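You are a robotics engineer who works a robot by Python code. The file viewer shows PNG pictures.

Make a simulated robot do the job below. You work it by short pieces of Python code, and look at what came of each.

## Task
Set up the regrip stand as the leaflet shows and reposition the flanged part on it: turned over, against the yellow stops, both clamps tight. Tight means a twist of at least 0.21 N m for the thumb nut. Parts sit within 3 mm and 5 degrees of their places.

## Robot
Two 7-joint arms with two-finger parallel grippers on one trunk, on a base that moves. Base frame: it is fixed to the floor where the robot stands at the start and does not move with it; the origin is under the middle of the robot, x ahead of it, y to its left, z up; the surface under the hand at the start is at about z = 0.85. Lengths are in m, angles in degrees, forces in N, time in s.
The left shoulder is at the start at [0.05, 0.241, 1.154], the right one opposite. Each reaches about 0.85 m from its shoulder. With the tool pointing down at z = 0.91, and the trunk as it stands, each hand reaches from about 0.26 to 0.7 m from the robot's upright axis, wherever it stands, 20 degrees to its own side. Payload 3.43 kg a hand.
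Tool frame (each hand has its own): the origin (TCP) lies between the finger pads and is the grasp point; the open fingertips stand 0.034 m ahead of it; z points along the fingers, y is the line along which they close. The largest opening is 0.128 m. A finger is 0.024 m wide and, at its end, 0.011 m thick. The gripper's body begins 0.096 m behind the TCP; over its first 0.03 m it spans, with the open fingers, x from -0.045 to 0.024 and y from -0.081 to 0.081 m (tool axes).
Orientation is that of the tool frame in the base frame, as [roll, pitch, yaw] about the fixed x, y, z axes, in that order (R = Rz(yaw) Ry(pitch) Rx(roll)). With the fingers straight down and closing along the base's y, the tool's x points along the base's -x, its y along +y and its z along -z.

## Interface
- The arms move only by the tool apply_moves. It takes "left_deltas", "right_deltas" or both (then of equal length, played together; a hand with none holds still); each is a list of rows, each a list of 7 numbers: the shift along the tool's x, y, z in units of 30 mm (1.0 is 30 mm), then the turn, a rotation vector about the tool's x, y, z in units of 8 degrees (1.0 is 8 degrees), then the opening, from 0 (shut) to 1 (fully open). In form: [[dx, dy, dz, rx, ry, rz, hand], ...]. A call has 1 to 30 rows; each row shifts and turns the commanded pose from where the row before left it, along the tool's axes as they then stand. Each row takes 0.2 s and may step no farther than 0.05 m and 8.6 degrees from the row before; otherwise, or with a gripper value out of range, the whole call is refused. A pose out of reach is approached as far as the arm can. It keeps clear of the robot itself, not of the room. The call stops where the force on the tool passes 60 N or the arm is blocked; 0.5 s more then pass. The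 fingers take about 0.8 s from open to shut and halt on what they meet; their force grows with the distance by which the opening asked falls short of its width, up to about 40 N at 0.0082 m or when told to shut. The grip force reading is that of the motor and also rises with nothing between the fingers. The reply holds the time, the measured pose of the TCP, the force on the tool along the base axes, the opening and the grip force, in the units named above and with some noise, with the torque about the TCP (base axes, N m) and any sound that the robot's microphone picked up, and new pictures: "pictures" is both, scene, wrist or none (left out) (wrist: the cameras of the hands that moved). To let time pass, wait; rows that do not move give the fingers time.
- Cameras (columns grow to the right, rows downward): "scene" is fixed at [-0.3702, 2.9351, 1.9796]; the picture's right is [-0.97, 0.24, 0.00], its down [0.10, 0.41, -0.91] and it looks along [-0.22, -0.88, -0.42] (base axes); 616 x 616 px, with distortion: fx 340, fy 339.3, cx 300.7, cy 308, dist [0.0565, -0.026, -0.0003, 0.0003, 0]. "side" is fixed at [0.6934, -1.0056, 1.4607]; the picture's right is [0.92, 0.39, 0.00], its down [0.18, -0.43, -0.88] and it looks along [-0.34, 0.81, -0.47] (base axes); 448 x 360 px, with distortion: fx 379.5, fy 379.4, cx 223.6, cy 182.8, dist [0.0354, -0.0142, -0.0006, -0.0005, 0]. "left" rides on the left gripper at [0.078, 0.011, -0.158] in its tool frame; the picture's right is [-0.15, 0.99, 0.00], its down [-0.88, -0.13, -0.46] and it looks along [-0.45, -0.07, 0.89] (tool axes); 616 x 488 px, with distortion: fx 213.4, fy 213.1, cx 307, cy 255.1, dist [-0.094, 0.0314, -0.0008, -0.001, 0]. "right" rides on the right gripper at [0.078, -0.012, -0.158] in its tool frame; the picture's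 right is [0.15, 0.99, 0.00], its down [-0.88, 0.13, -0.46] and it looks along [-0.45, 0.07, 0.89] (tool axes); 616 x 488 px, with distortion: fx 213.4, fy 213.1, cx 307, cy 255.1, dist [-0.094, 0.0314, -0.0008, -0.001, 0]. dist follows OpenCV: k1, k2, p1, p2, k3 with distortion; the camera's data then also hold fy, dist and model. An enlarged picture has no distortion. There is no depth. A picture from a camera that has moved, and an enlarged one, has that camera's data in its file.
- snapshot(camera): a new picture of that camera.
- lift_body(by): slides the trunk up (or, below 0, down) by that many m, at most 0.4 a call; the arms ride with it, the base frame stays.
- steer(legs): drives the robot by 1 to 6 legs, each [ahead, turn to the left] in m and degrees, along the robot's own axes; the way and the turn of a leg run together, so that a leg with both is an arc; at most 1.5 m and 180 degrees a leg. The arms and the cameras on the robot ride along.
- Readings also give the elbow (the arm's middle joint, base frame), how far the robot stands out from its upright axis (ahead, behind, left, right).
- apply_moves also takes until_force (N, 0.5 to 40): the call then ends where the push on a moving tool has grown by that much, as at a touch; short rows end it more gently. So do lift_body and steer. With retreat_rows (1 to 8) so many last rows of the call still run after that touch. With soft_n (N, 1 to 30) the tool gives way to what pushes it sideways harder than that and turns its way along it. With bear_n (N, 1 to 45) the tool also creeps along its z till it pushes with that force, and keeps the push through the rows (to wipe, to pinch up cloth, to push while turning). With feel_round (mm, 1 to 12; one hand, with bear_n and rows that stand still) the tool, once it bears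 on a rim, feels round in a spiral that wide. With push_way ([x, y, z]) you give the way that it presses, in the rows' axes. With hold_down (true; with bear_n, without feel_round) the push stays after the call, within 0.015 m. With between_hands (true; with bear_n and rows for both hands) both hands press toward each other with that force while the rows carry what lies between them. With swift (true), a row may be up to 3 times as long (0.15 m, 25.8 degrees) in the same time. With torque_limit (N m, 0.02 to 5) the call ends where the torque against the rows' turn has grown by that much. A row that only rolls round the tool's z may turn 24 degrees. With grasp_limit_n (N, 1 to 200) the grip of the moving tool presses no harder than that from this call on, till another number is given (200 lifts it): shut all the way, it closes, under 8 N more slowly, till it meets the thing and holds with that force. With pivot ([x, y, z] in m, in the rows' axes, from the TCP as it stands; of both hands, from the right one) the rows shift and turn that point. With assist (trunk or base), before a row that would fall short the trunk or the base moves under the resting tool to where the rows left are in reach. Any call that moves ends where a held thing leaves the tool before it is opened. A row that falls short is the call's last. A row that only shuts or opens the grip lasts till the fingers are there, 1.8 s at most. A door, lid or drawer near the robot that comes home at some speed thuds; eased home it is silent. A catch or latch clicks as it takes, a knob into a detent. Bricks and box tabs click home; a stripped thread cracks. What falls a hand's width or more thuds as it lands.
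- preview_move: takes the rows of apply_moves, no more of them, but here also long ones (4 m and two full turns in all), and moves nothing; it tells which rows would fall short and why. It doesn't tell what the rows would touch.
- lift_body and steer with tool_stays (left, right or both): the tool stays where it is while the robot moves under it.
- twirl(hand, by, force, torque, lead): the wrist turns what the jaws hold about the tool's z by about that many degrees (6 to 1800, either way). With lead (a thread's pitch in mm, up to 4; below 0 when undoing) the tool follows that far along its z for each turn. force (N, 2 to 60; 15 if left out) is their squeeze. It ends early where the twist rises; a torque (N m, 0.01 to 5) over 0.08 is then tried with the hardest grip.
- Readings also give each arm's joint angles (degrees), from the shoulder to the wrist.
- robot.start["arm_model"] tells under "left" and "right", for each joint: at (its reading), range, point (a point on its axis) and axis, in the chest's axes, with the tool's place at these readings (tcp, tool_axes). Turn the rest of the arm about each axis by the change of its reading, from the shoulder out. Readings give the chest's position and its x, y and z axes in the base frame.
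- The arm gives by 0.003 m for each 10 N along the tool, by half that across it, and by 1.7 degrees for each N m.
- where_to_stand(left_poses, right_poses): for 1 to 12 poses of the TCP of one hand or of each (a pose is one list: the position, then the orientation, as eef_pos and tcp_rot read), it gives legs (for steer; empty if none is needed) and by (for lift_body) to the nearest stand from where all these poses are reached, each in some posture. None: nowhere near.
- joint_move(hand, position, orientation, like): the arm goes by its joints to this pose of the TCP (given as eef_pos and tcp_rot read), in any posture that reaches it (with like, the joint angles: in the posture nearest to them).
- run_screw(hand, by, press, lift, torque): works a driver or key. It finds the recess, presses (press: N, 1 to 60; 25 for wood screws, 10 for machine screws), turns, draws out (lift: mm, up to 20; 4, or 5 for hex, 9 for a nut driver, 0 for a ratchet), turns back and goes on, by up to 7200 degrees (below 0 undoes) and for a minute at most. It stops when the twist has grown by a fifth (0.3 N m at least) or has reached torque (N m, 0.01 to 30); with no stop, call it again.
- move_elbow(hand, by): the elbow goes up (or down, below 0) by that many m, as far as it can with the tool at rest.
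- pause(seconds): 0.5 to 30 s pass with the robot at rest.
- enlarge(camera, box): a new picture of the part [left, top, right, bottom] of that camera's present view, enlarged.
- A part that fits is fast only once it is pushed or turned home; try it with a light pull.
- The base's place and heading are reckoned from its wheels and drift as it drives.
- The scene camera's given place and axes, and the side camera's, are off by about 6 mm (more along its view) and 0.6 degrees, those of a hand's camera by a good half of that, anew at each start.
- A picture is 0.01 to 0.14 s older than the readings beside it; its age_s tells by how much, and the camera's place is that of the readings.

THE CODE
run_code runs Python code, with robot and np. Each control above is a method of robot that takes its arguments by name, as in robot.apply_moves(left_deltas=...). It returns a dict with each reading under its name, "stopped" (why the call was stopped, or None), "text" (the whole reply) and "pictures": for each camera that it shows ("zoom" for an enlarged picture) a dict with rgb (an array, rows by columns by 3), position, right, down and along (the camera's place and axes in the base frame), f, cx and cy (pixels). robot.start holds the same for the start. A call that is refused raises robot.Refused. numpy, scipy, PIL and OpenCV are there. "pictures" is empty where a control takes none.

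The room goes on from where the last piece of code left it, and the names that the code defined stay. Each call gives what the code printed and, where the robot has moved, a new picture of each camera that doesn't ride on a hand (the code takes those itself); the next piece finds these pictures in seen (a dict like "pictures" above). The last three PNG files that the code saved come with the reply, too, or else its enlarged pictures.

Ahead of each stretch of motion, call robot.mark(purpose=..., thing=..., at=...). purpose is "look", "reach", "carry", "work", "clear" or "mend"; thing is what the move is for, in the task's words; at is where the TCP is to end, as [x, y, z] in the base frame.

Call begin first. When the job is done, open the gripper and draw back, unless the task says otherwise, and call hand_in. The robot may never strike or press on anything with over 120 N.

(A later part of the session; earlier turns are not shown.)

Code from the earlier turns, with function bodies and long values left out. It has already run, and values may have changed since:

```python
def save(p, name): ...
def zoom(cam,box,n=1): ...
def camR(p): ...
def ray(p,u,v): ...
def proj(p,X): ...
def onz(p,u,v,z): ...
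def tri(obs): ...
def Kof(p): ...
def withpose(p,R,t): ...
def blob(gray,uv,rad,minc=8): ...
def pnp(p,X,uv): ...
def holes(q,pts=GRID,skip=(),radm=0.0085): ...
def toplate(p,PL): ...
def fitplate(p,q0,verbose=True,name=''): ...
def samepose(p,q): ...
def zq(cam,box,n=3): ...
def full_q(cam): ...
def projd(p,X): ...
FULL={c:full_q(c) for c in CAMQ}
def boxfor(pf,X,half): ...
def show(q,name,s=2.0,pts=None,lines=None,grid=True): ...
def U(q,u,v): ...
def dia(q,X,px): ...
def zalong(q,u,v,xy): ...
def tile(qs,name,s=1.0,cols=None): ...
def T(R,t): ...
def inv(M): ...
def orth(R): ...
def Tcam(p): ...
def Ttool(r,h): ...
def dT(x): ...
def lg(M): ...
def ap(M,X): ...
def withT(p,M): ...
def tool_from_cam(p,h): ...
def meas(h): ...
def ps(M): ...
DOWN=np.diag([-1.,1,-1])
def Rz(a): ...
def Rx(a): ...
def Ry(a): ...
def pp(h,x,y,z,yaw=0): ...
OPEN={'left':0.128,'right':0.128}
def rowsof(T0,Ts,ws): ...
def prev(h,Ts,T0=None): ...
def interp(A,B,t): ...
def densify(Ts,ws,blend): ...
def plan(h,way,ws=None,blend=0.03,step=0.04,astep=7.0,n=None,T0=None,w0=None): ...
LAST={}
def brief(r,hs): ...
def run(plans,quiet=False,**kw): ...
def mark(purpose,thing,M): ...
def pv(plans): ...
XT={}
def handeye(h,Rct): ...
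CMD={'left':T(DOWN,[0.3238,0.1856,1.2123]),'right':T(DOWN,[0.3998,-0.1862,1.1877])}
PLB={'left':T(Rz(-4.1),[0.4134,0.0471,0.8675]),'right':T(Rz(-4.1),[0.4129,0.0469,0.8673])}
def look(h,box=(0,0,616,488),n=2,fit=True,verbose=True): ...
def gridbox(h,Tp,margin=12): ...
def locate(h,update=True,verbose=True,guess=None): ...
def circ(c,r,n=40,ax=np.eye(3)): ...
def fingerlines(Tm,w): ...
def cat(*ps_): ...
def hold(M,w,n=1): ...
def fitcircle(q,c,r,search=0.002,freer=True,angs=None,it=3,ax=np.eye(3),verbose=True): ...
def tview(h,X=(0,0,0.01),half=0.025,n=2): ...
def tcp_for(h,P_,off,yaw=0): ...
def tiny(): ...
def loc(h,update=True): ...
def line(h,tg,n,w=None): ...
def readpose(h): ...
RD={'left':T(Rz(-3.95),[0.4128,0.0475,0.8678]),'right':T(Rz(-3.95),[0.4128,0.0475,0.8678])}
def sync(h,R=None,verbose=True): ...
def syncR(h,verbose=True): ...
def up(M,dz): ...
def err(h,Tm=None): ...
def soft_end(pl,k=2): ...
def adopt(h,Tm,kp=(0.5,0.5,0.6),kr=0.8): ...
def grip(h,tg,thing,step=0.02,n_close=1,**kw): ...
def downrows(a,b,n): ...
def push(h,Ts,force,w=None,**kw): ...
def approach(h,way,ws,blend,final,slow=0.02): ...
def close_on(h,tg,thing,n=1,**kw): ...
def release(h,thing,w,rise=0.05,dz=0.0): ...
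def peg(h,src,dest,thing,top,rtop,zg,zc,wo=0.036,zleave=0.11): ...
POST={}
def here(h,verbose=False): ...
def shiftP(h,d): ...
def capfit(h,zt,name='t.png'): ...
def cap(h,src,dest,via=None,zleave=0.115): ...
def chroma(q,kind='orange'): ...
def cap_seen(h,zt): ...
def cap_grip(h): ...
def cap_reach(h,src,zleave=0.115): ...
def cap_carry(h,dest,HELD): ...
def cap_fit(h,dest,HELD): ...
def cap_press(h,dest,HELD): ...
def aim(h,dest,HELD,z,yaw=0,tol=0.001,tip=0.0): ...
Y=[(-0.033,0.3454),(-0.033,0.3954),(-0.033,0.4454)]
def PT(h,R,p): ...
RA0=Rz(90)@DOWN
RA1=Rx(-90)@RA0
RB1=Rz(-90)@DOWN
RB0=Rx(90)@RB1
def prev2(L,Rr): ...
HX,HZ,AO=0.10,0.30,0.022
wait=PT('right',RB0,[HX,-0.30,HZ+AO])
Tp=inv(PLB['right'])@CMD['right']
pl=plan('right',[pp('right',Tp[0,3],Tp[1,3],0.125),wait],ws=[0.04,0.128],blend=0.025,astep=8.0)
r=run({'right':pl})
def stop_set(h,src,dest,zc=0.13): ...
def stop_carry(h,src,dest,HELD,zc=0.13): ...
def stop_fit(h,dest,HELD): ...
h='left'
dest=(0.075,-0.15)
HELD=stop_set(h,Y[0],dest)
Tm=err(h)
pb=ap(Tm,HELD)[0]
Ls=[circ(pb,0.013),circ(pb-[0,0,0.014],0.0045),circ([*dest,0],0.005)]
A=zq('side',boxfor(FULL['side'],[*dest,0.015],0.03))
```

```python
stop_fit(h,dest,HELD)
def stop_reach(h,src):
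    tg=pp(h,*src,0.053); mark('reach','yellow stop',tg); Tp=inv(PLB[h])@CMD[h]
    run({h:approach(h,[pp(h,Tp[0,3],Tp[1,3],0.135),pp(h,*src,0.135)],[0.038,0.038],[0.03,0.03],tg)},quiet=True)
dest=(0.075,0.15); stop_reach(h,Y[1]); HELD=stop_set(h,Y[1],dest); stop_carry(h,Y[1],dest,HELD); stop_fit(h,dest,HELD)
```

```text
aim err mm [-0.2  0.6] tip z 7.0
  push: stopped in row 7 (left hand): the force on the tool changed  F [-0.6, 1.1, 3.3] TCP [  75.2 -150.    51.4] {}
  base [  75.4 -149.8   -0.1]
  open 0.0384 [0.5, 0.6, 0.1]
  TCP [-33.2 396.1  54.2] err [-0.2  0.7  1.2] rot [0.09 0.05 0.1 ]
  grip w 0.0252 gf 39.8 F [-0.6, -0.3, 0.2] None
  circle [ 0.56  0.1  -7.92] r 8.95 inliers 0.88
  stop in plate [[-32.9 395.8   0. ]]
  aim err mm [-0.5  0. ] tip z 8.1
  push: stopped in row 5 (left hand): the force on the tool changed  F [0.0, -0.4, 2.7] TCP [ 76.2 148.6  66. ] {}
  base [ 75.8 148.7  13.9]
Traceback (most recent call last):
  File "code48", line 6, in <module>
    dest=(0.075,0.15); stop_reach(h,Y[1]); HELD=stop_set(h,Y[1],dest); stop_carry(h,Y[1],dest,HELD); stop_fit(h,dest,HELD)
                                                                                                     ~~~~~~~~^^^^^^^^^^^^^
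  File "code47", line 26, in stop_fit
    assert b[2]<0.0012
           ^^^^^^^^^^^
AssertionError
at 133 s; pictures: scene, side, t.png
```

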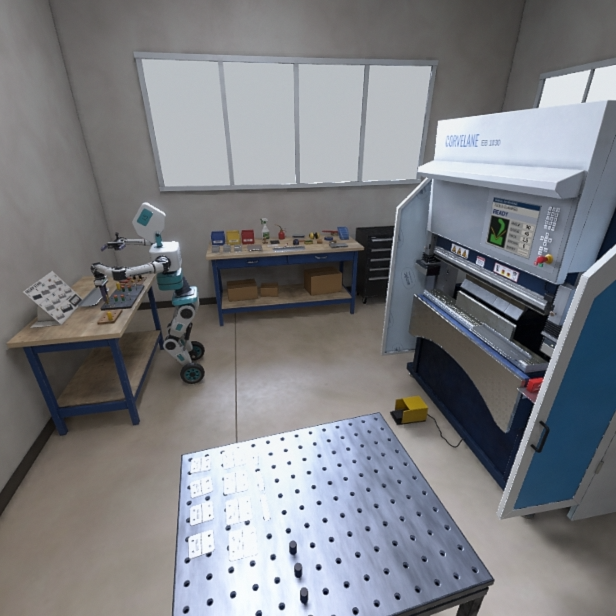

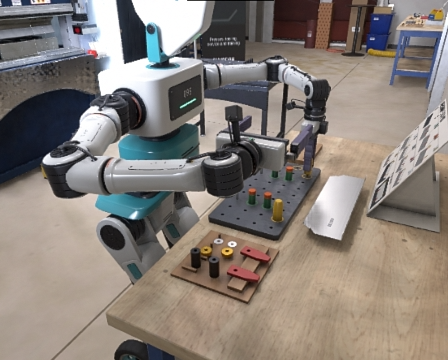

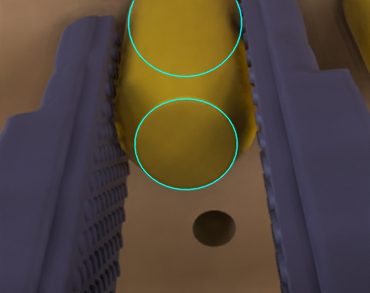

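```python
def reseat(h,dest,HELD,zrim,zend,force,thing,yaw=0,lift=0.0012):
    Tm=here(h); b=ap(Tm,HELD)[0]; e=np.array(dest)-b[:2]
    mark('mend',thing,tcp_for(h,[*dest,zend],HELD,yaw))
    tg=shiftP(h,[e[0]*0.9,e[1]*0.9,lift]); run({h:hold(tg,OPEN[h],1)},quiet=True)
    Tm=here(h); b=ap(Tm,HELD)[0]; print('  now',np.round(b*1000,1)); e=np.array(dest)-b[:2]
    a=shiftP(h,[e[0]*0.6,e[1]*0.6,0]); n=max(3,int((b[2]-zend+0.012)/0.005))
    r,Tm=push(h,downrows(a,up(a,zend-b[2]-0.012),n)[1:],force)
    b=ap(Tm,HELD)[0]; print('  base',np.round(b*1000,1)); return b
b=reseat(h,dest,HELD,0.014,0.0,15,'yellow stop'); tiny()
assert b[2]<0.0012
release(h,'yellow stop',0.038)
def stop_fit(h,dest,HELD):
    thing='yellow stop'
    assert aim(h,dest,HELD,0.016,tip=0.014,tol=0.0007)
    mark('work',thing,tcp_for(h,[*dest,0.0],HELD))
    r,Tm=push(h,downrows(tcp_for(h,[*dest,0.015],HELD),tcp_for(h,[*dest,-0.014],HELD),6),15)
    b=ap(Tm,HELD)[0]; print('  base',np.round(b*1000,1))
    assert b[2]<0.0012
    release(h,thing,0.038)
def stop_carry(h,src,dest,HELD,zc=0.13):
    thing='yellow stop'
    mark('carry',thing,tcp_for(h,[*dest,0.0],HELD))
    run({h:approach(h,[pp(h,*src,zc),pp(h,dest[0],dest[1],zc)],[0,0],[0.04,0.03],tcp_for(h,[*dest,0.0195],HELD),slow=0.012)},quiet=True)
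dest=(0.025,0.2); stop_reach(h,Y[2]); HELD=stop_set(h,Y[2],dest); stop_carry(h,Y[2],dest,HELD,0.115); stop_fit(h,dest,HELD)
```

```text
now [ 74.8 150.9  12.9]
  push: stopped in row 4 (left hand): the force on the tool changed  F [-0.5, -0.7, 1.4] TCP [ 75.6 150.   51.9] {}
  base [ 75.1 150.2  -0.1]
  open 0.0383 [-0.1, 0.0, -0.2]
  TCP [-33.5 445.1  52.5] err [-0.5 -0.3 -0.5] rot [0.14 0.05 0.11]
  grip w 0.0255 gf 40.3 F [1.5, 0.2, -1.2] None
  circle [-0.78  0.13 -7.63] r 8.96 inliers 0.86
  stop in plate [[-32.9 445.7   0. ]]
  aim err mm [-0.5 -1.3] tip z 5.0
  aim err mm [0.9 0.8] tip z 2.7
  aim err mm [-0.2  0. ] tip z 2.1
  push: stopped in row 7 (left hand): the force on the tool changed  F [-2.1, -1.8, 1.2] TCP [ 24.6 200.6  52.3] {}
  base [ 25.4 200.4  -0.1]
  open 0.0381 [0.5, 0.9, -0.2]
at 148 s; pictures: scene, side, t.png
```

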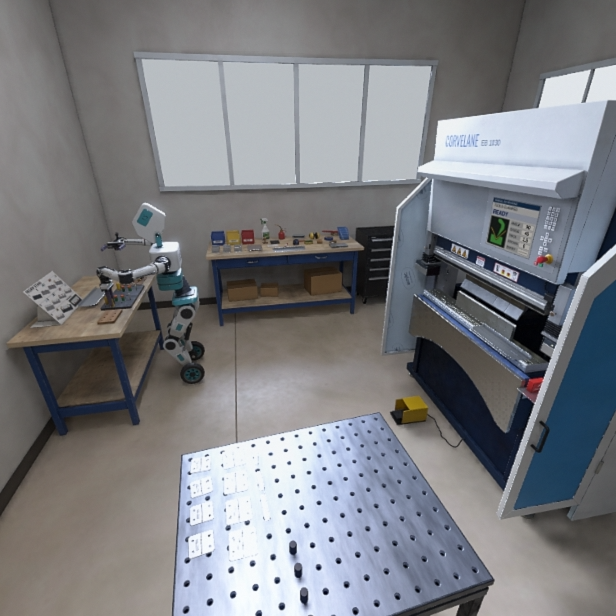

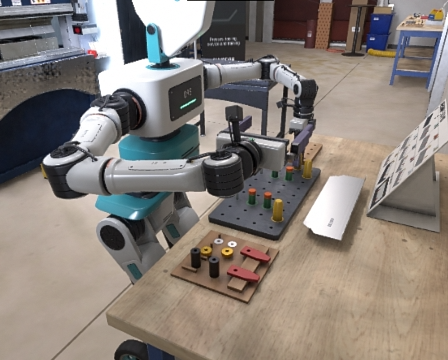

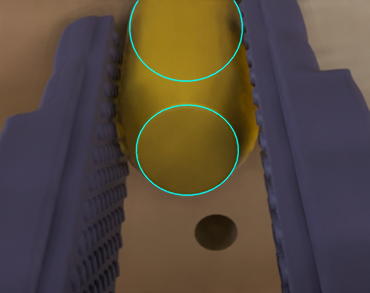

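```python
h='left'
Tp=inv(PLB[h])@CMD[h]
tg=PT(h,RA0,[0.205,AO,0.078])
pl=plan(h,[pp(h,Tp[0,3],Tp[1,3],0.13),PT(h,RA0,[0.205,AO,0.125]),tg],ws=[0.04,0.128,0.128],blend=[0.025,0.03],astep=8.0)
pl=soft_end(pl); pv({h:pl})
mark('reach','flanged part',PT(h,RA0,[0.205,AO,0.034]))
r=run({h:pl}); print(r['left_joint angles']); Tm=err(h)
OUT=np.array([[0.15,-0.158,0.0128],[0.15,0.158,0.0128],[0.19,0.19,0.0128],[0.2603,0.19,0.0128],[0.2603,0.19,0.0303],[0.2603,-0.19,0.0303],[0.2603,-0.19,0.0128],[0.19,-0.19,0.0128],[0.15,-0.158,0.0128]])
q=zq(h,[150,130,470,385],2); show(q,'a.png',1.5,lines=[OUT]+fingerlines(Tm,0.128))
B=zq('scene',boxfor(FULL['scene'],[0.15,0.0,0.04],0.17)); show(B,'b.png',1.5,lines=[OUT]+fingerlines(Tm,0.128))
```

```text
17 every row is in reach
t=151.3 stopped=None
  left pos [0.6189, 0.0543, 0.9471] rot [-179.9, -0.3, -94.0] F [-0.7, 0.4, 0.5] Tq [0.03, -0.02, 0.01] w 0.1264 gf 0.2
  left joints allow a turn about the tool's z of: [290.0, -50.0]
[93.8, -2.8, -92.7, 30.9, 94.6, -91.5, 119.6]
  TCP [205.1  21.7  80.1] err [ 0.1 -0.3  2.1] rot [-0.12 -0.03 -0.06]
at 151 s; pictures: scene, side, a.png, b.png
```

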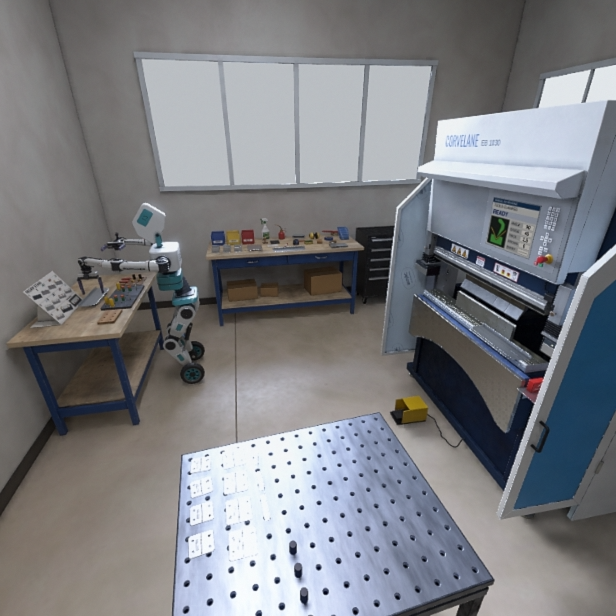

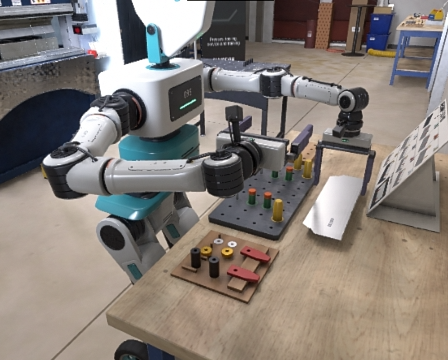

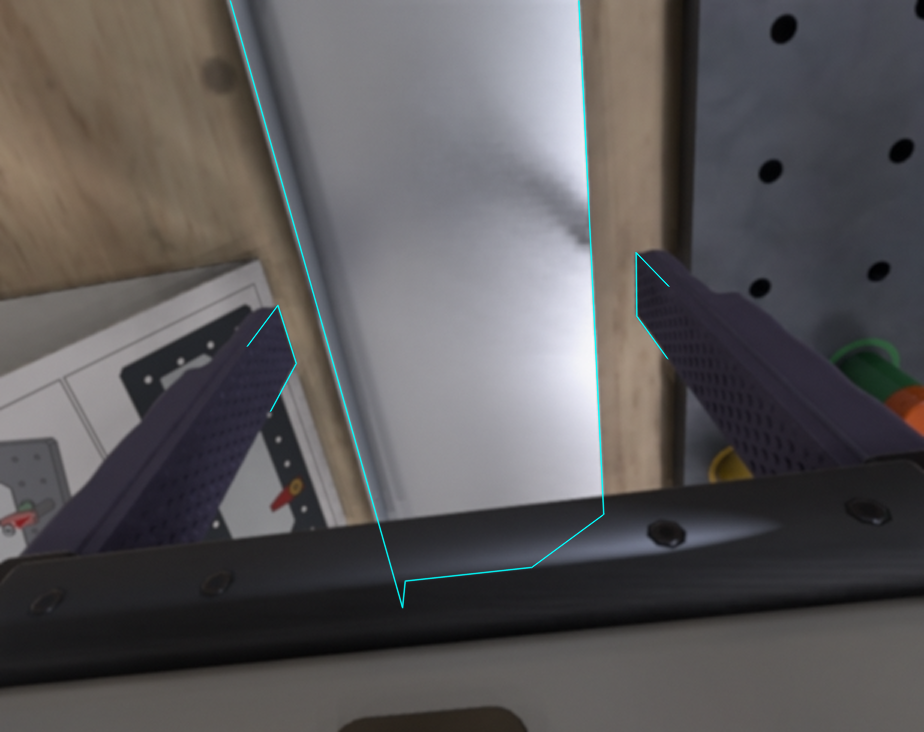

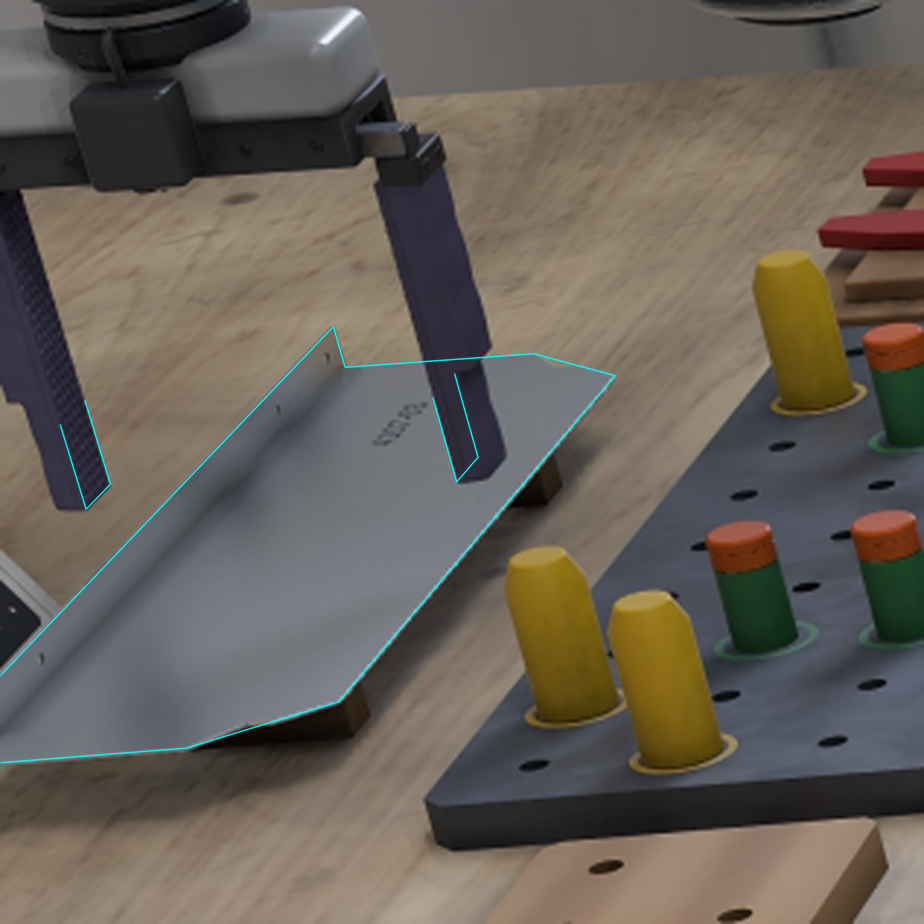

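```python
adopt(h,Tm,kp=(0.5,0.5,0.5),kr=0.3)
tg=PT(h,RA0,[0.2052,AO,0.031])
pl=cat(soft_end(plan(h,[tg],step=0.025)),hold(tg,0.0,1)); pv({h:pl})
r=run({h:pl}); Tm=err(h)
PART0=T(np.eye(3),[0.20515,0,0.0128])      # part frame: middle of the web, flange up
PA=inv(Tm)@PART0; print(ps(PA))
OUTP=OUT-PART0[:3,3]
assert r['left_grip_width']>0.1
mark('carry','flanged part',PT(h,RA1,[HX,0.02,HZ-AO]))
tg=PT(h,RA0,[0.2052,AO,0.066])
r=run({h:cat(plan(h,[tg],step=0.02),hold(tg,0,2))}); Tm=err(h)
B=zq('scene',boxfor(FULL['scene'],[0.2,0.0,0.05],0.17)); show(B,'b.png',1.5,lines=[ap(Tm@PA,OUTP)])
A=zq('side',boxfor(FULL['side'],[0.2,-0.03,0.05],0.15)); show(A,'a.png',1.8,lines=[ap(Tm@PA,OUTP)])
```

```text
7 every row is in reach
t=154.0 stopped=None
  left pos [0.618, 0.0569, 0.8965] rot [179.9, -0.3, -94.1] F [-0.4, 1.3, 0.5] Tq [0.07, -0.15, -0.06] w 0.1106 gf 40.0
  left joints allow a turn about the tool's z of: [290.0, -50.0]
  TCP [204.6  22.9  30.3] err [-0.6  0.9 -0.7] rot [-0.15  0.04 -0.09]
[ 0.0229 -0.0006  0.0175] [-179.85    0.04  -90.09]
t=155.3 stopped=None
  left pos [0.6179, 0.0555, 0.9339] rot [179.8, -0.2, -94.2] F [0.4, 0.7, -4.4] Tq [0.13, 0.04, -0.01] w 0.1106 gf 40.1
  left_mean force: [-0.43, -0.56, -3.94]
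  right_mean force: [0.26, 0.18, 0.19]
  left joints allow a turn about the tool's z of: [290.0, -50.0]
  TCP [203.9  21.9  65.1] err [-1.3 -0.1 -0.9] rot [ 0.04  0.17 -0.14]
at 155 s; pictures: scene, side, b.png, a.png
```

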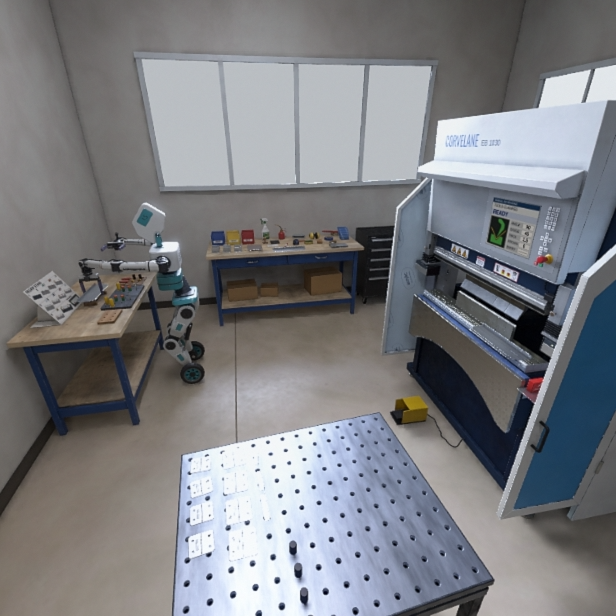

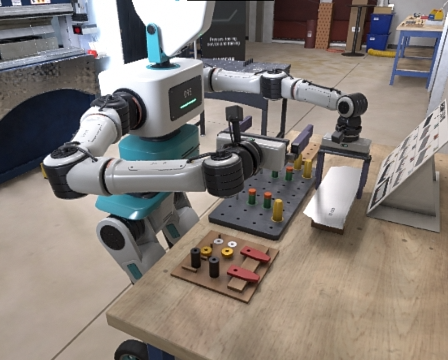

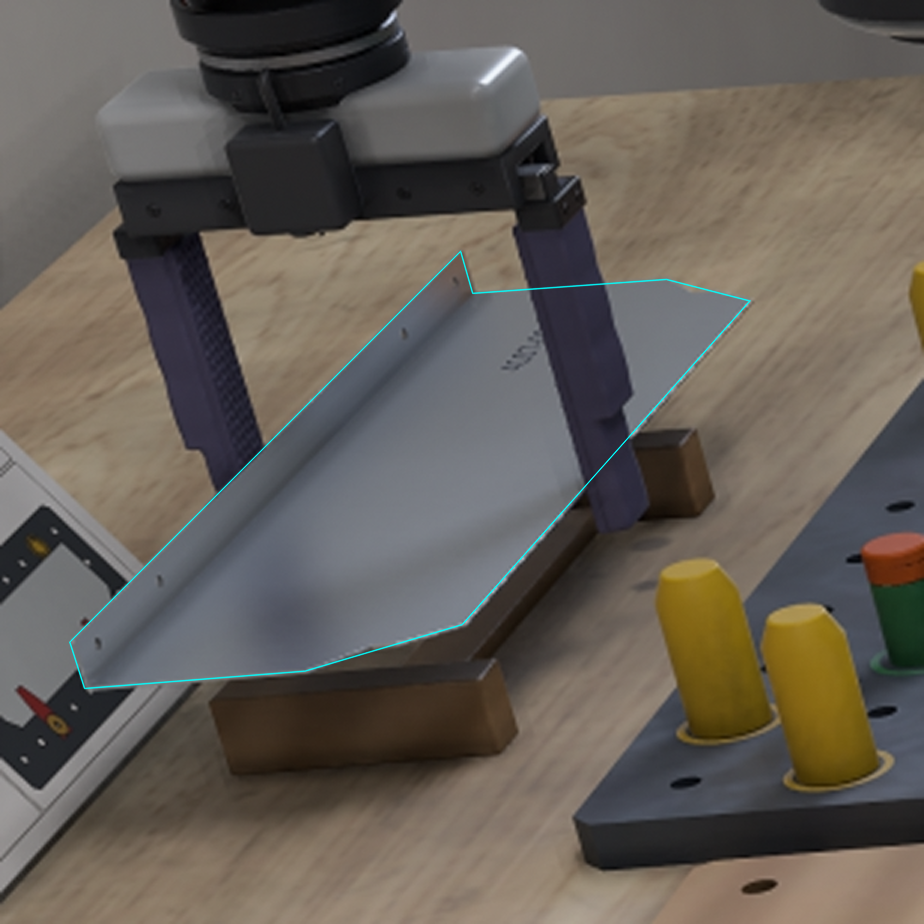

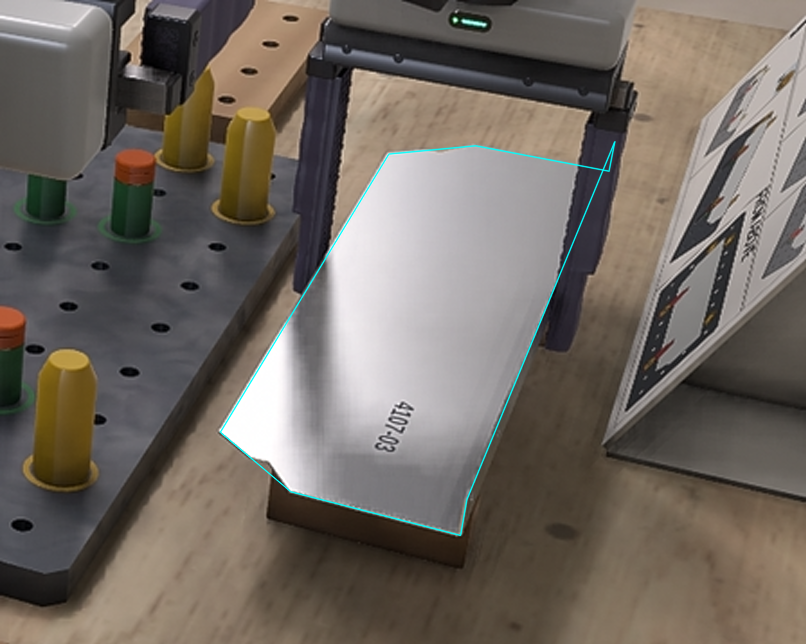

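```python
A1=PT('left',RA1,[HX,0.02,HZ-AO])
plA=plan('left',[PT('left',RA0,[0.20,AO,0.125]),PT('left',Rx(-35)@RA0,[0.16,0.02,0.22]),A1],blend=[0.03,0.05],step=0.035,astep=6.0)
B0=PT('right',RB0,[HX,-0.085,HZ+AO])
nA=len(plA[0]); plB=plan('right',[B0],step=0.04)
k=nA+2-len(plB[0]); plB=cat(hold(CMD['right'],0.128,k),plB)
u,v=np.meshgrid(np.linspace(-0.055,0.055,7),np.linspace(-0.19,0.19,39)); PP=np.c_[u.ravel(),v.ravel(),0*u.ravel()]
PP=np.vstack([PP,np.c_[np.full(39,0.055),np.linspace(-0.19,0.19,39),np.full(39,0.018)]])
def handdist(Tt,pts,w=0.128):
    c=ap(inv(Tt),pts); ds=[]
    for lo,hi in [([-0.014,w/2,-0.1],[0.014,w/2+0.018,0.034]),([-0.014,-w/2-0.018,-0.1],[0.014,-w/2,0.034]),([-0.05,-0.085,-0.25],[0.1,0.085,-0.096])]:
        ds.append(np.linalg.norm(np.maximum(np.maximum(np.array(lo)-c,c-np.array(hi)),0),axis=1).min())
    return min(ds)
for i in range(len(plB[0])):
    Ta=plA[0][min(i,nA-1)]; pts=ap(Ta@PA,PP); pl_=ap(inv(PLB['left']),pts)
    over=pl_[pl_[:,0]<0.10]
    print(i,'zmin %.3f'%pl_[:,2].min(),'over stand %.3f'%(over[:,2].min() if len(over) else 9),'xmax %.3f'%pl_[:,0].max(),'to right hand %.3f'%handdist(plB[0][i],pts))
pv({'left':plA,'right':plB}); tiny()
```

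```text
0 zmin 0.058 over stand 9.000 xmax 0.260 to right hand 0.256
1 zmin 0.080 over stand 9.000 xmax 0.258 to right hand 0.236
2 zmin 0.103 over stand 9.000 xmax 0.252 to right hand 0.194
3 zmin 0.106 over stand 9.000 xmax 0.245 to right hand 0.159
4 zmin 0.106 over stand 9.000 xmax 0.239 to right hand 0.129
5 zmin 0.106 over stand 9.000 xmax 0.232 to right hand 0.106
6 zmin 0.105 over stand 9.000 xmax 0.225 to right hand 0.095
7 zmin 0.102 over stand 9.000 xmax 0.219 to right hand 0.098
8 zmin 0.100 over stand 9.000 xmax 0.213 to right hand 0.109
9 zmin 0.097 over stand 0.097 xmax 0.206 to right hand 0.124
10 zmin 0.095 over stand 0.095 xmax 0.200 to right hand 0.144
11 zmin 0.094 over stand 0.094 xmax 0.193 to right hand 0.167
12 zmin 0.093 over stand 0.093 xmax 0.187 to right hand 0.191
13 zmin 0.093 over stand 0.093 xmax 0.181 to right hand 0.204
14 zmin 0.095 over stand 0.095 xmax 0.175 to right hand 0.201
15 zmin 0.099 over stand 0.099 xmax 0.168 to right hand 0.180
16 zmin 0.104 over stand 0.104 xmax 0.162 to right hand 0.155
17 zmin 0.109 over stand 0.109 xmax 0.158 to right hand 0.123
18 zmin 0.111 over stand 0.111 xmax 0.156 to right hand 0.089
19 zmin 0.111 over stand 0.111 xmax 0.156 to right hand 0.065
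20 zmin 0.111 over stand 0.111 xmax 0.156 to right hand 0.054
21 every row is in reach
at 155 s; pictures: scene, side, t.png
```

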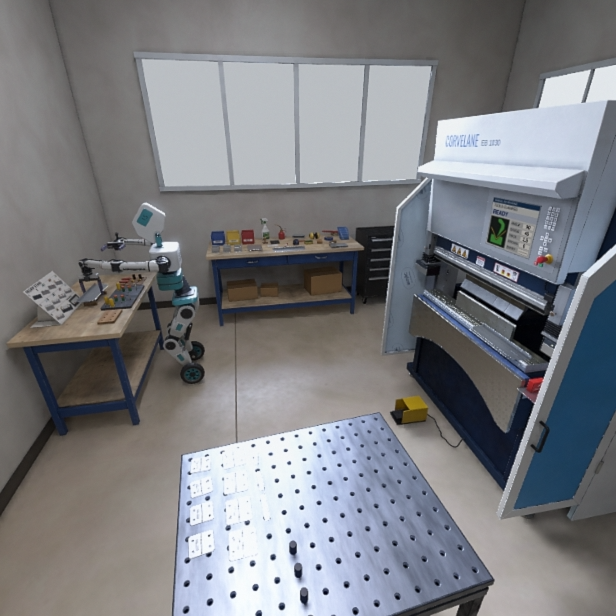

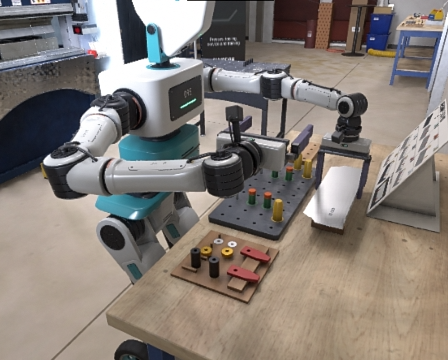

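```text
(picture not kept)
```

```python
r=run({'left':plA,'right':plB}); print(r['left_joint angles'],r['right_joint angles'],r['chest position'])
TL=inv(RD['left'])@readpose('left'); TR=inv(RD['right'])@readpose('right')
print(ps(TL),ps(TR)); print('part in right tool',ps(inv(TR)@TL@PA))
q=withT(zoom('right',[120,60,500,360],2),TR@XT['right']); show(q,'a.png',1.5,lines=[ap(TL@PA,OUTP)]+fingerlines(TL,0.11)+fingerlines(TR,0.128))
B=zq('scene',boxfor(FULL['scene'],[0.1,0.0,0.3],0.24)); show(B,'b.png',1.3,lines=[ap(TL@PA,OUTP)])
```

```text
t=160.0 stopped=None
  left pos [0.5145, 0.0622, 1.1452] rot [-98.2, -90.0, -176.1] F [-0.2, -0.2, -4.3] Tq [0.05, 0.07, 0.02] w 0.1106 gf 39.7
  right pos [0.5054, -0.0458, 1.1876] rot [94.4, -89.8, 172.1] F [-0.8, 1.0, 0.1] Tq [-0.01, 0.02, 0.02] w 0.1266 gf 0.1
  left joints allow a turn about the tool's z of: [300.0, -70.0]
  right joints allow a turn about the tool's z of: [290.0, -130.0]
[62.3, 39.5, -46.6, 82.6, 144.7, -65.6, 112.1] [86.9, 51.1, -79.7, 94.5, -9.8, 43.8, -78.6] [-0.0, 0.0001, 1.1534]
[0.0999 0.0218 0.2768] [-126.62  -89.91 -143.74] [ 0.0994 -0.0876  0.319 ] [ 95.25 -89.77 175.18]
part in right tool [-0.0193  0.0016  0.0918] [ 0.23  0.75 90.25]
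at 160 s; pictures: scene, side, a.png, b.png
```

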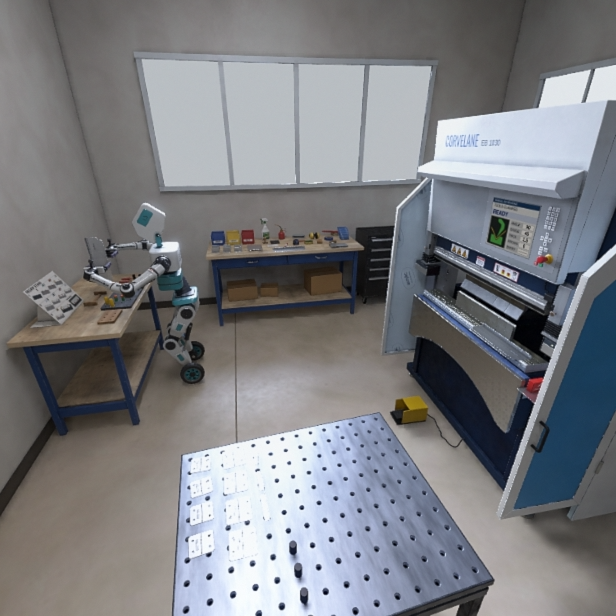

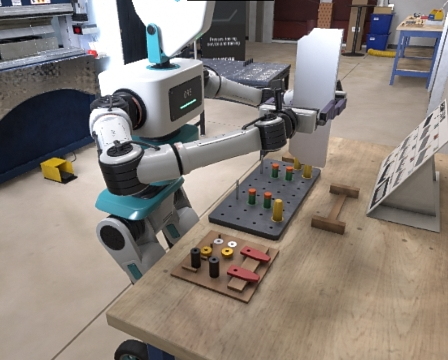

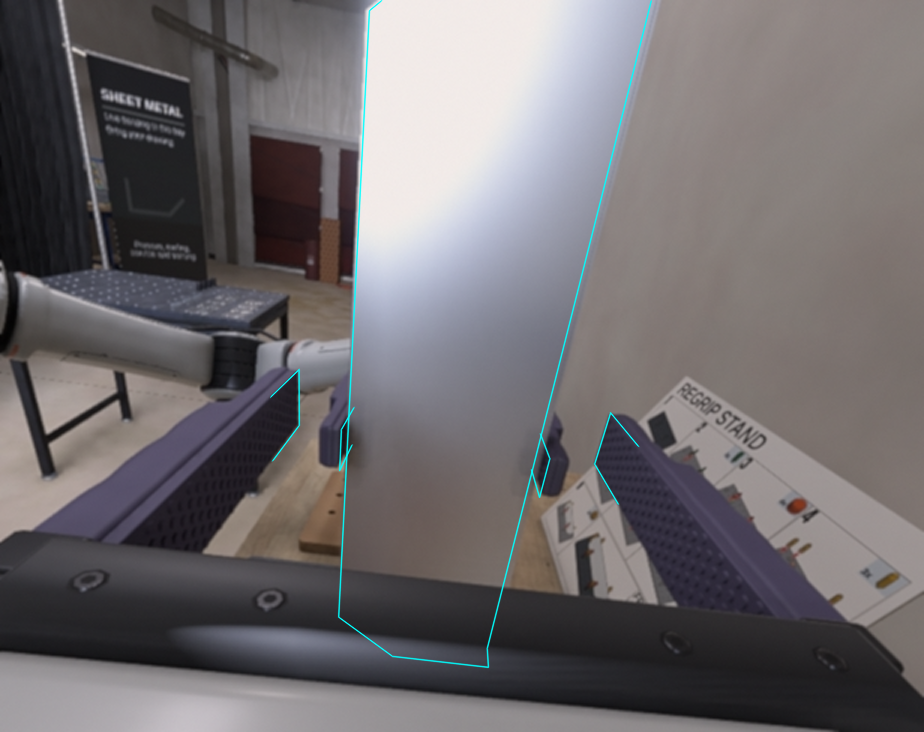

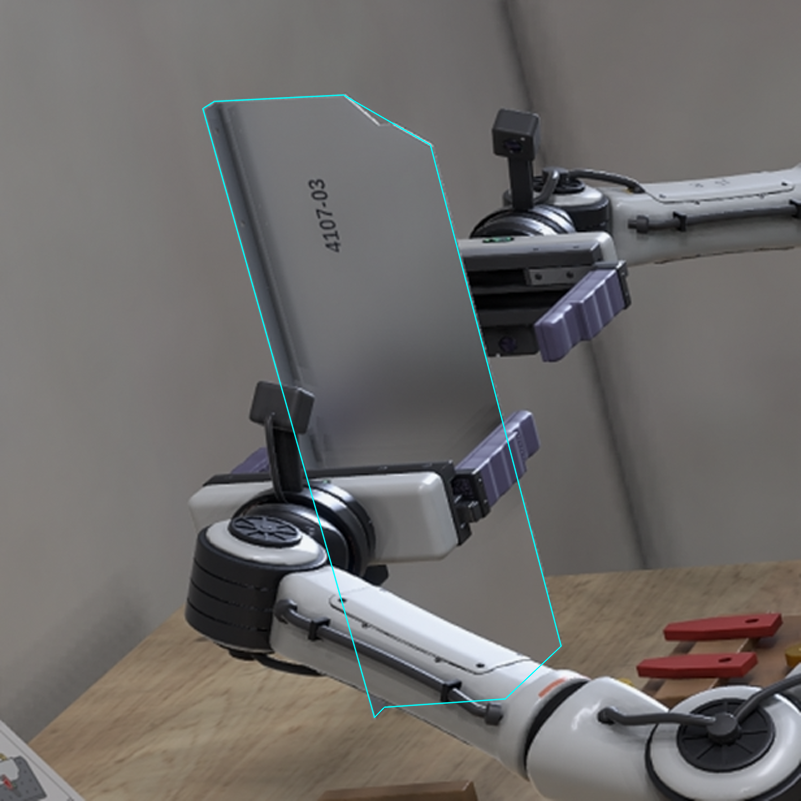

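```python
h='right'
tg=CMD[h]@T(np.eye(3),[0.002,0.0015,0.080])
mark('reach','flanged part',tg)
pl=soft_end(plan(h,[tg],step=0.03)); pv({h:pl})
r=run({h:pl}); print(r['left_force'])
TL=inv(RD['left'])@readpose('left'); TR=inv(RD['right'])@readpose('right'); print('part in right tool',ps(inv(TR)@TL@PA))
q=withT(zoom('right',[200,150,420,324],2),TR@XT['right']); show(q,'a.png',1.3,lines=[ap(TL@PA,OUTP)]+fingerlines(TL,0.11)+fingerlines(TR,0.128))
```

```text
6 every row is in reach
t=161.5 stopped=None
  right pos [0.5125, 0.0334, 1.1899] rot [98.2, -89.9, 168.1] F [-0.2, 0.8, 0.0] Tq [-0.01, -0.01, 0.0] w 0.1266 gf 0.0
  right joints allow a turn about the tool's z of: [300.0, -130.0]
[0.0, 0.7, -3.9]
part in right tool [-0.0222  0.0009  0.0114] [ 0.26  0.63 90.09]
at 162 s; pictures: scene, side, a.png
```

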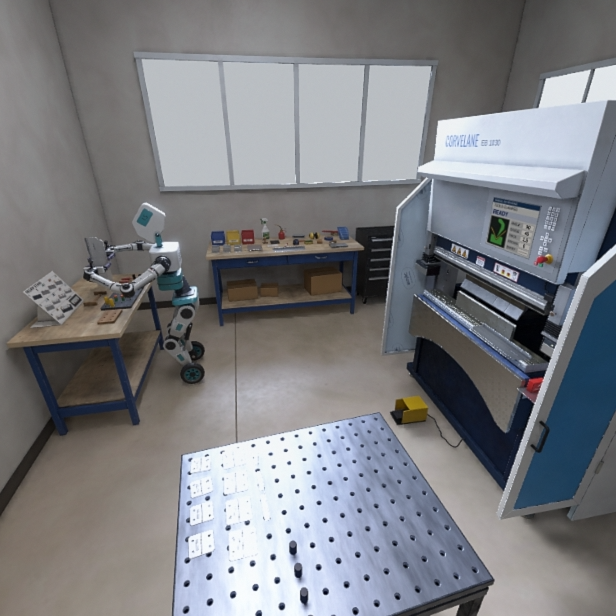

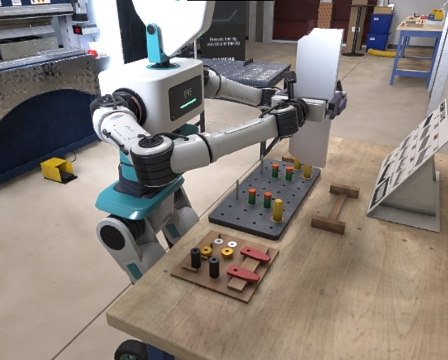

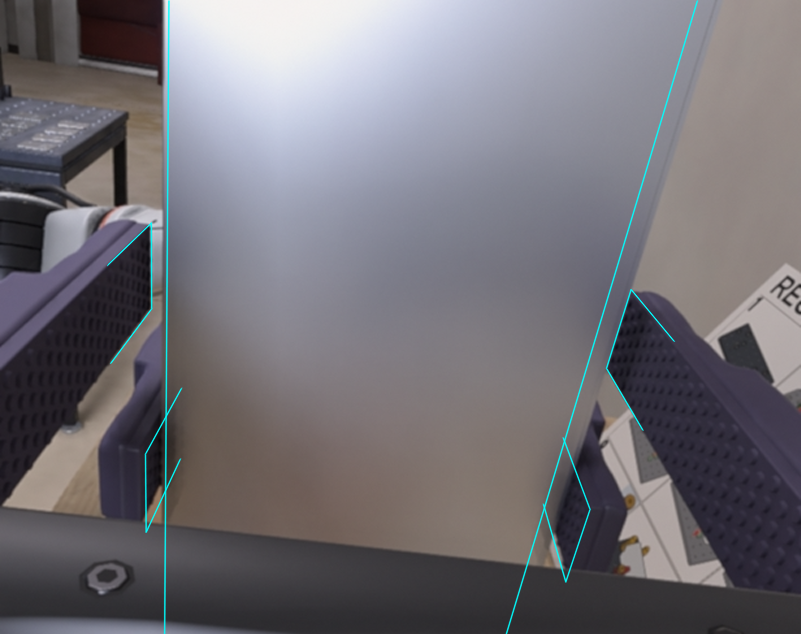

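```python
r=run({'right':hold(CMD['right'],0.0,1)}); print(r['left_force'],r['left_grip_width'])
assert 0.105<r['right_grip_width']<0.113 and r['right_finger_force']>35
TL=inv(RD['left'])@readpose('left'); TR=inv(RD['right'])@readpose('right'); PB=inv(TR)@TL@PA; print('part in right tool',ps(PB))
LP=PT('left',RA1,[HX,0.33,HZ-AO])
mark('clear','flanged part',LP)
r=run({'left':hold(CMD['left'],0.128,1)}); print(r['right_force'],r['right_ft_torque'],r['right_grip_width'])
PB=T(Rz(90),[-0.0222,0.0,0.0114])
plA=plan('left',[LP],step=0.045)
B1=PT('right',RB1,[0.002,0.012,0.088])
plB=plan('right',[PT('right',Rx(40)@RB1,[0.045,0.0,0.235]),PT('right',RB1,[0.004,0.012,0.125]),B1],blend=[0.05,0.02],step=0.035,astep=6.0)
plB=cat(hold(CMD['right'],0.0,3),soft_end(plB))
for i in range(len(plB[0])):
    Ta=plA[0][min(i,len(plA[0])-1)]; pts=ap(plB[0][i]@PB,PP); pl_=ap(inv(PLB['right']),pts)
    print(i,'zmin %.3f'%pl_[:,2].min(),'xmin %.3f'%pl_[:,0].min(),'to left hand %.3f'%handdist(Ta,pts),end=' | ')
pv({'left':plA,'right':plB}); tiny()
```

```text
t=162.8 stopped=None
  right pos [0.5119, 0.0344, 1.1892] rot [94.2, -89.9, 172.1] F [-0.5, -0.4, 0.8] Tq [0.05, 0.01, 0.02] w 0.1109 gf 40.3
  left_mean force: [-0.11, 0.09, -4.46]
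  right_mean force: [0.14, -0.01, 0.11]
  right joints allow a turn about the tool's z of: [300.0, -130.0]
[0.0, 0.3, -5.0] 0.1106
part in right tool [-0.0218  0.0012  0.0109] [ 0.26  0.62 90.08]
t=163.7 stopped=None
  left pos [0.515, 0.0622, 1.1463] rot [-90.8, -89.9, 176.5] F [0.4, -0.2, -0.4] Tq [0.0, 0.01, -0.02] w 0.1278 gf 0.0
  left_mean force: [0.02, -0.17, -1.78]
  right_mean force: [0.36, 0.16, 0.01]
  left joints allow a turn about the tool's z of: [300.0, -70.0]
[0.1, -0.5, -0.5] [-0.07, 0.07, -0.01] 0.1109
0 zmin 0.112 xmin 0.046 to left hand 0.008 | 1 zmin 0.112 xmin 0.046 to left hand 0.010 | 2 zmin 0.112 xmin 0.046 to left hand 0.050 | 3 zmin 0.108 xmin 0.044 to left hand 0.096 | 4 zmin 0.100 xmin 0.040 to left hand 0.141 | 5 zmin 0.090 xmin 0.033 to left hand 0.183 | 6 zmin 0.082 xmin 0.027 to left hand 0.218 | 7 zmin 0.076 xmin 0.020 to left hand 0.231 | 8 zmin 0.072 xmin 0.013 to left hand 0.224 | 9 zmin 0.070 xmin 0.007 to left hand 0.203 | 10 zmin 0.070 xmin -0.000 to left hand 0.184 | 11 zmin 0.071 xmin -0.007 to left hand 0.169 | 12 zmin 0.072 xmin -0.013 to left hand 0.155 | 13 zmin 0.075 xmin -0.019 to left hand 0.144 | 14 zmin 0.077 xmin -0.026 to left hand 0.135 | 15 zmin 0.080 xmin -0.032 to left hand 0.135 | 16 zmin 0.084 xmin -0.038 to left hand 0.145 | 17 zmin 0.089 xmin -0.044 to left hand 0.163 | 18 zmin 0.088 xmin -0.050 to left hand 0.191 | 19 zmin 0.069 xmin -0.052 to left hand 0.212 | 20 zmin 0.061 xmin -0.053 to left hand 0.219 | 21 zmin 0.059 xmin -0.053 to left hand 0.221 | 22 left hand would fall short: row 8, 9 (row 8: joint 6 at its end (1 is at the shoulder); short by 0.017 m and 0.0 degrees; no clear posture reaches the last pose from here; it does with the base 0.1 m ahead and 0.0 to the left; it does with the tool turned by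 [0.0, 0.0, 30.0] degrees about the base axes; with assist the robot looks for a place from which the rows are in reach)
at 164 s; pictures: scene, side, t.png
```

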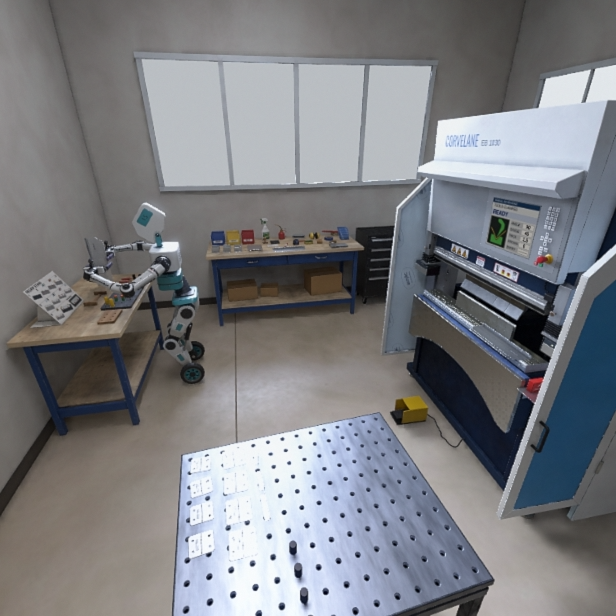

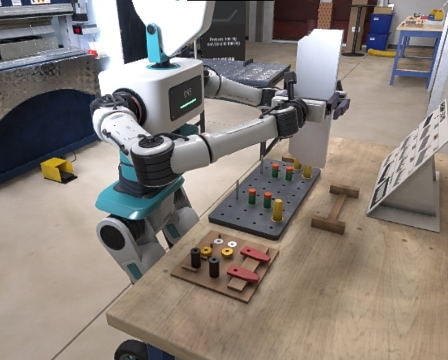

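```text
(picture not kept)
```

```python
r=robot.pause(seconds=0.5); LAST['r']=r; brief(r,['left','right'])
TL=inv(RD['left'])@readpose('left'); TR=inv(RD['right'])@readpose('right')
B=zq('scene',boxfor(FULL['scene'],[0.1,0.0,0.28],0.24)); show(B,'b.png',1.3,lines=[ap(TR@PB,OUTP)])
A=zq('side',boxfor(FULL['side'],[0.1,0.0,0.26],0.23)); show(A,'a.png',2.0,lines=[ap(TR@PB,OUTP)])
```

```text
t=164.2 stopped=None
  left pos [0.515, 0.0622, 1.1458] rot [-109.2, -89.9, -165.2] F [-0.1, -0.3, -0.3] Tq [0.0, -0.01, 0.03] w 0.1278 gf 0.0
  right pos [0.512, 0.0351, 1.1889] rot [164.4, -89.8, 101.9] F [0.4, 0.3, 0.8] Tq [-0.08, 0.03, 0.01] w 0.1109 gf 39.9
  left_mean force: [0.0, -0.03, -0.12]
  right_mean force: [-0.09, -0.15, -0.36]
at 164 s; pictures: scene, side, b.png, a.png
```

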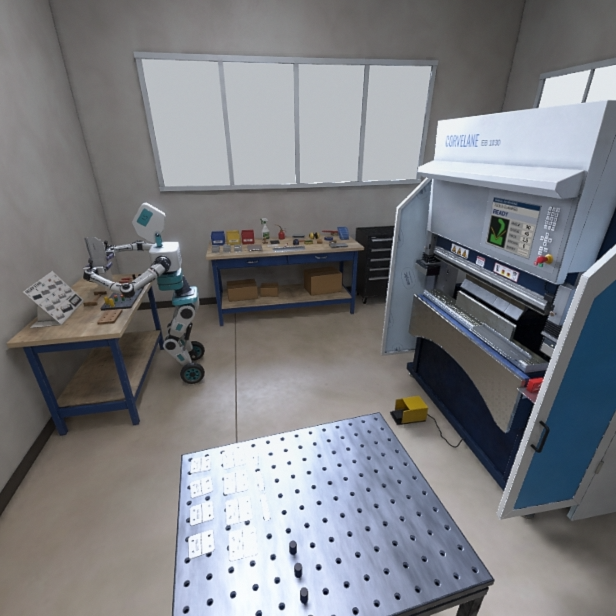

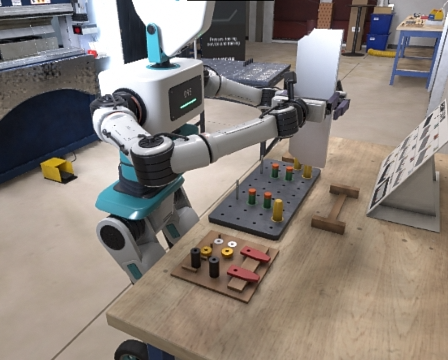

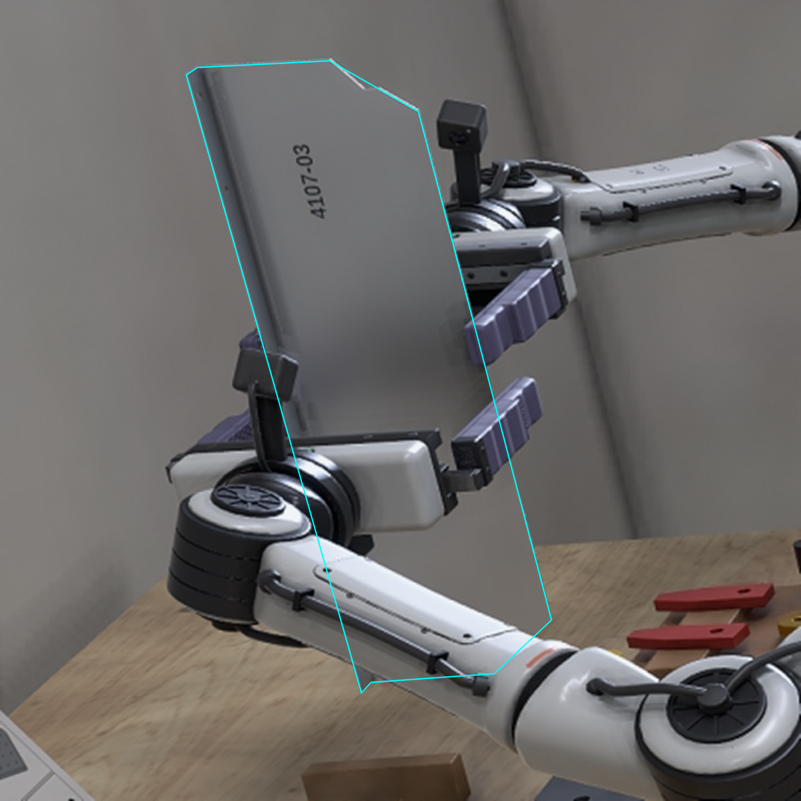

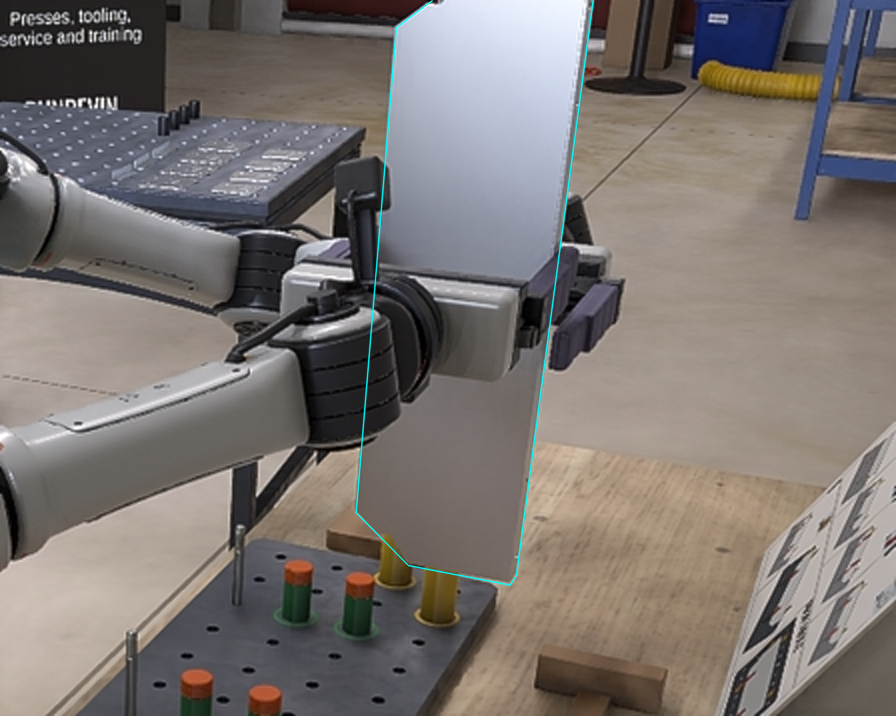

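```python
LP=PT('left',Rx(-40)@RA0,[0.08,0.37,0.27])
plA=plan('left',[PT('left',RA1,[HX,0.12,HZ-AO]),LP],blend=0.04,step=0.045)
B1=PT('right',RB1,[0.002,0.012,0.095])
plB=plan('right',[PT('right',Rx(40)@RB1,[0.045,0.0,0.27]),PT('right',RB1,[0.004,0.012,0.14]),B1],blend=[0.05,0.025],step=0.035,astep=6.0)
plB=cat(hold(CMD['right'],0.0,3),soft_end(plB))
zs=[];ds=[]
for i in range(len(plB[0])):
    Ta=plA[0][min(i,len(plA[0])-1)]; pts=ap(plB[0][i]@PB,PP); pl_=ap(inv(PLB['right']),pts)
    zs.append(pl_[:,2].min()); ds.append(handdist(Ta,pts))
print(np.round(zs,3),np.round(ds,3))
t=robot.preview_move(left_deltas=rowsof(CMD['left'],*plA),right_deltas=rowsof(CMD['right'],plB[0][:len(plA[0])],plB[1]))['text']; print(t)
pv({'left':plA,'right':plB}); tiny()
```

```text
[0.112 0.112 0.112 0.109 0.104 0.098 0.094 0.092 0.092 0.094 0.096 0.098 0.101 0.104 0.105 0.105 0.105 0.106 0.108 0.096 0.076 0.068 0.066] [0.008 0.009 0.044 0.085 0.12  0.152 0.181 0.207 0.221 0.223 0.223 0.22  0.213 0.196 0.184 0.173 0.168 0.172 0.185 0.209 0.225 0.23  0.232]
every row is in reach
23 every row is in reach
at 164 s; pictures: scene, side, t.png
```

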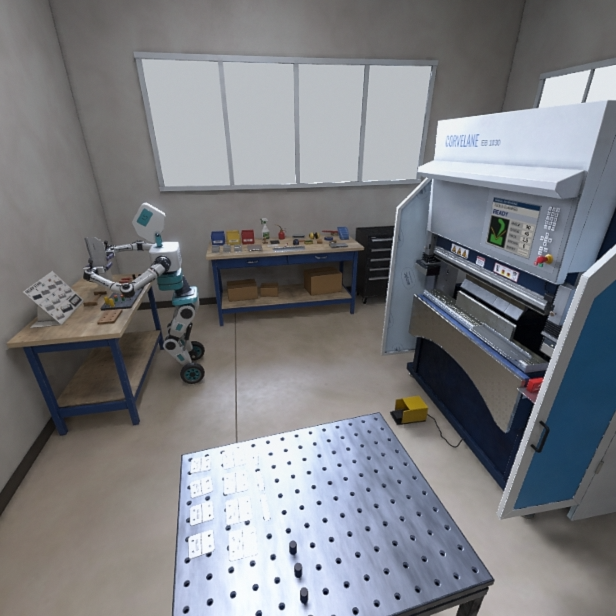

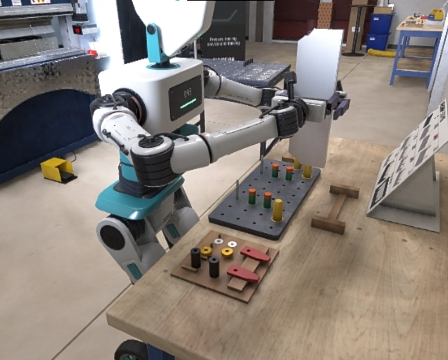

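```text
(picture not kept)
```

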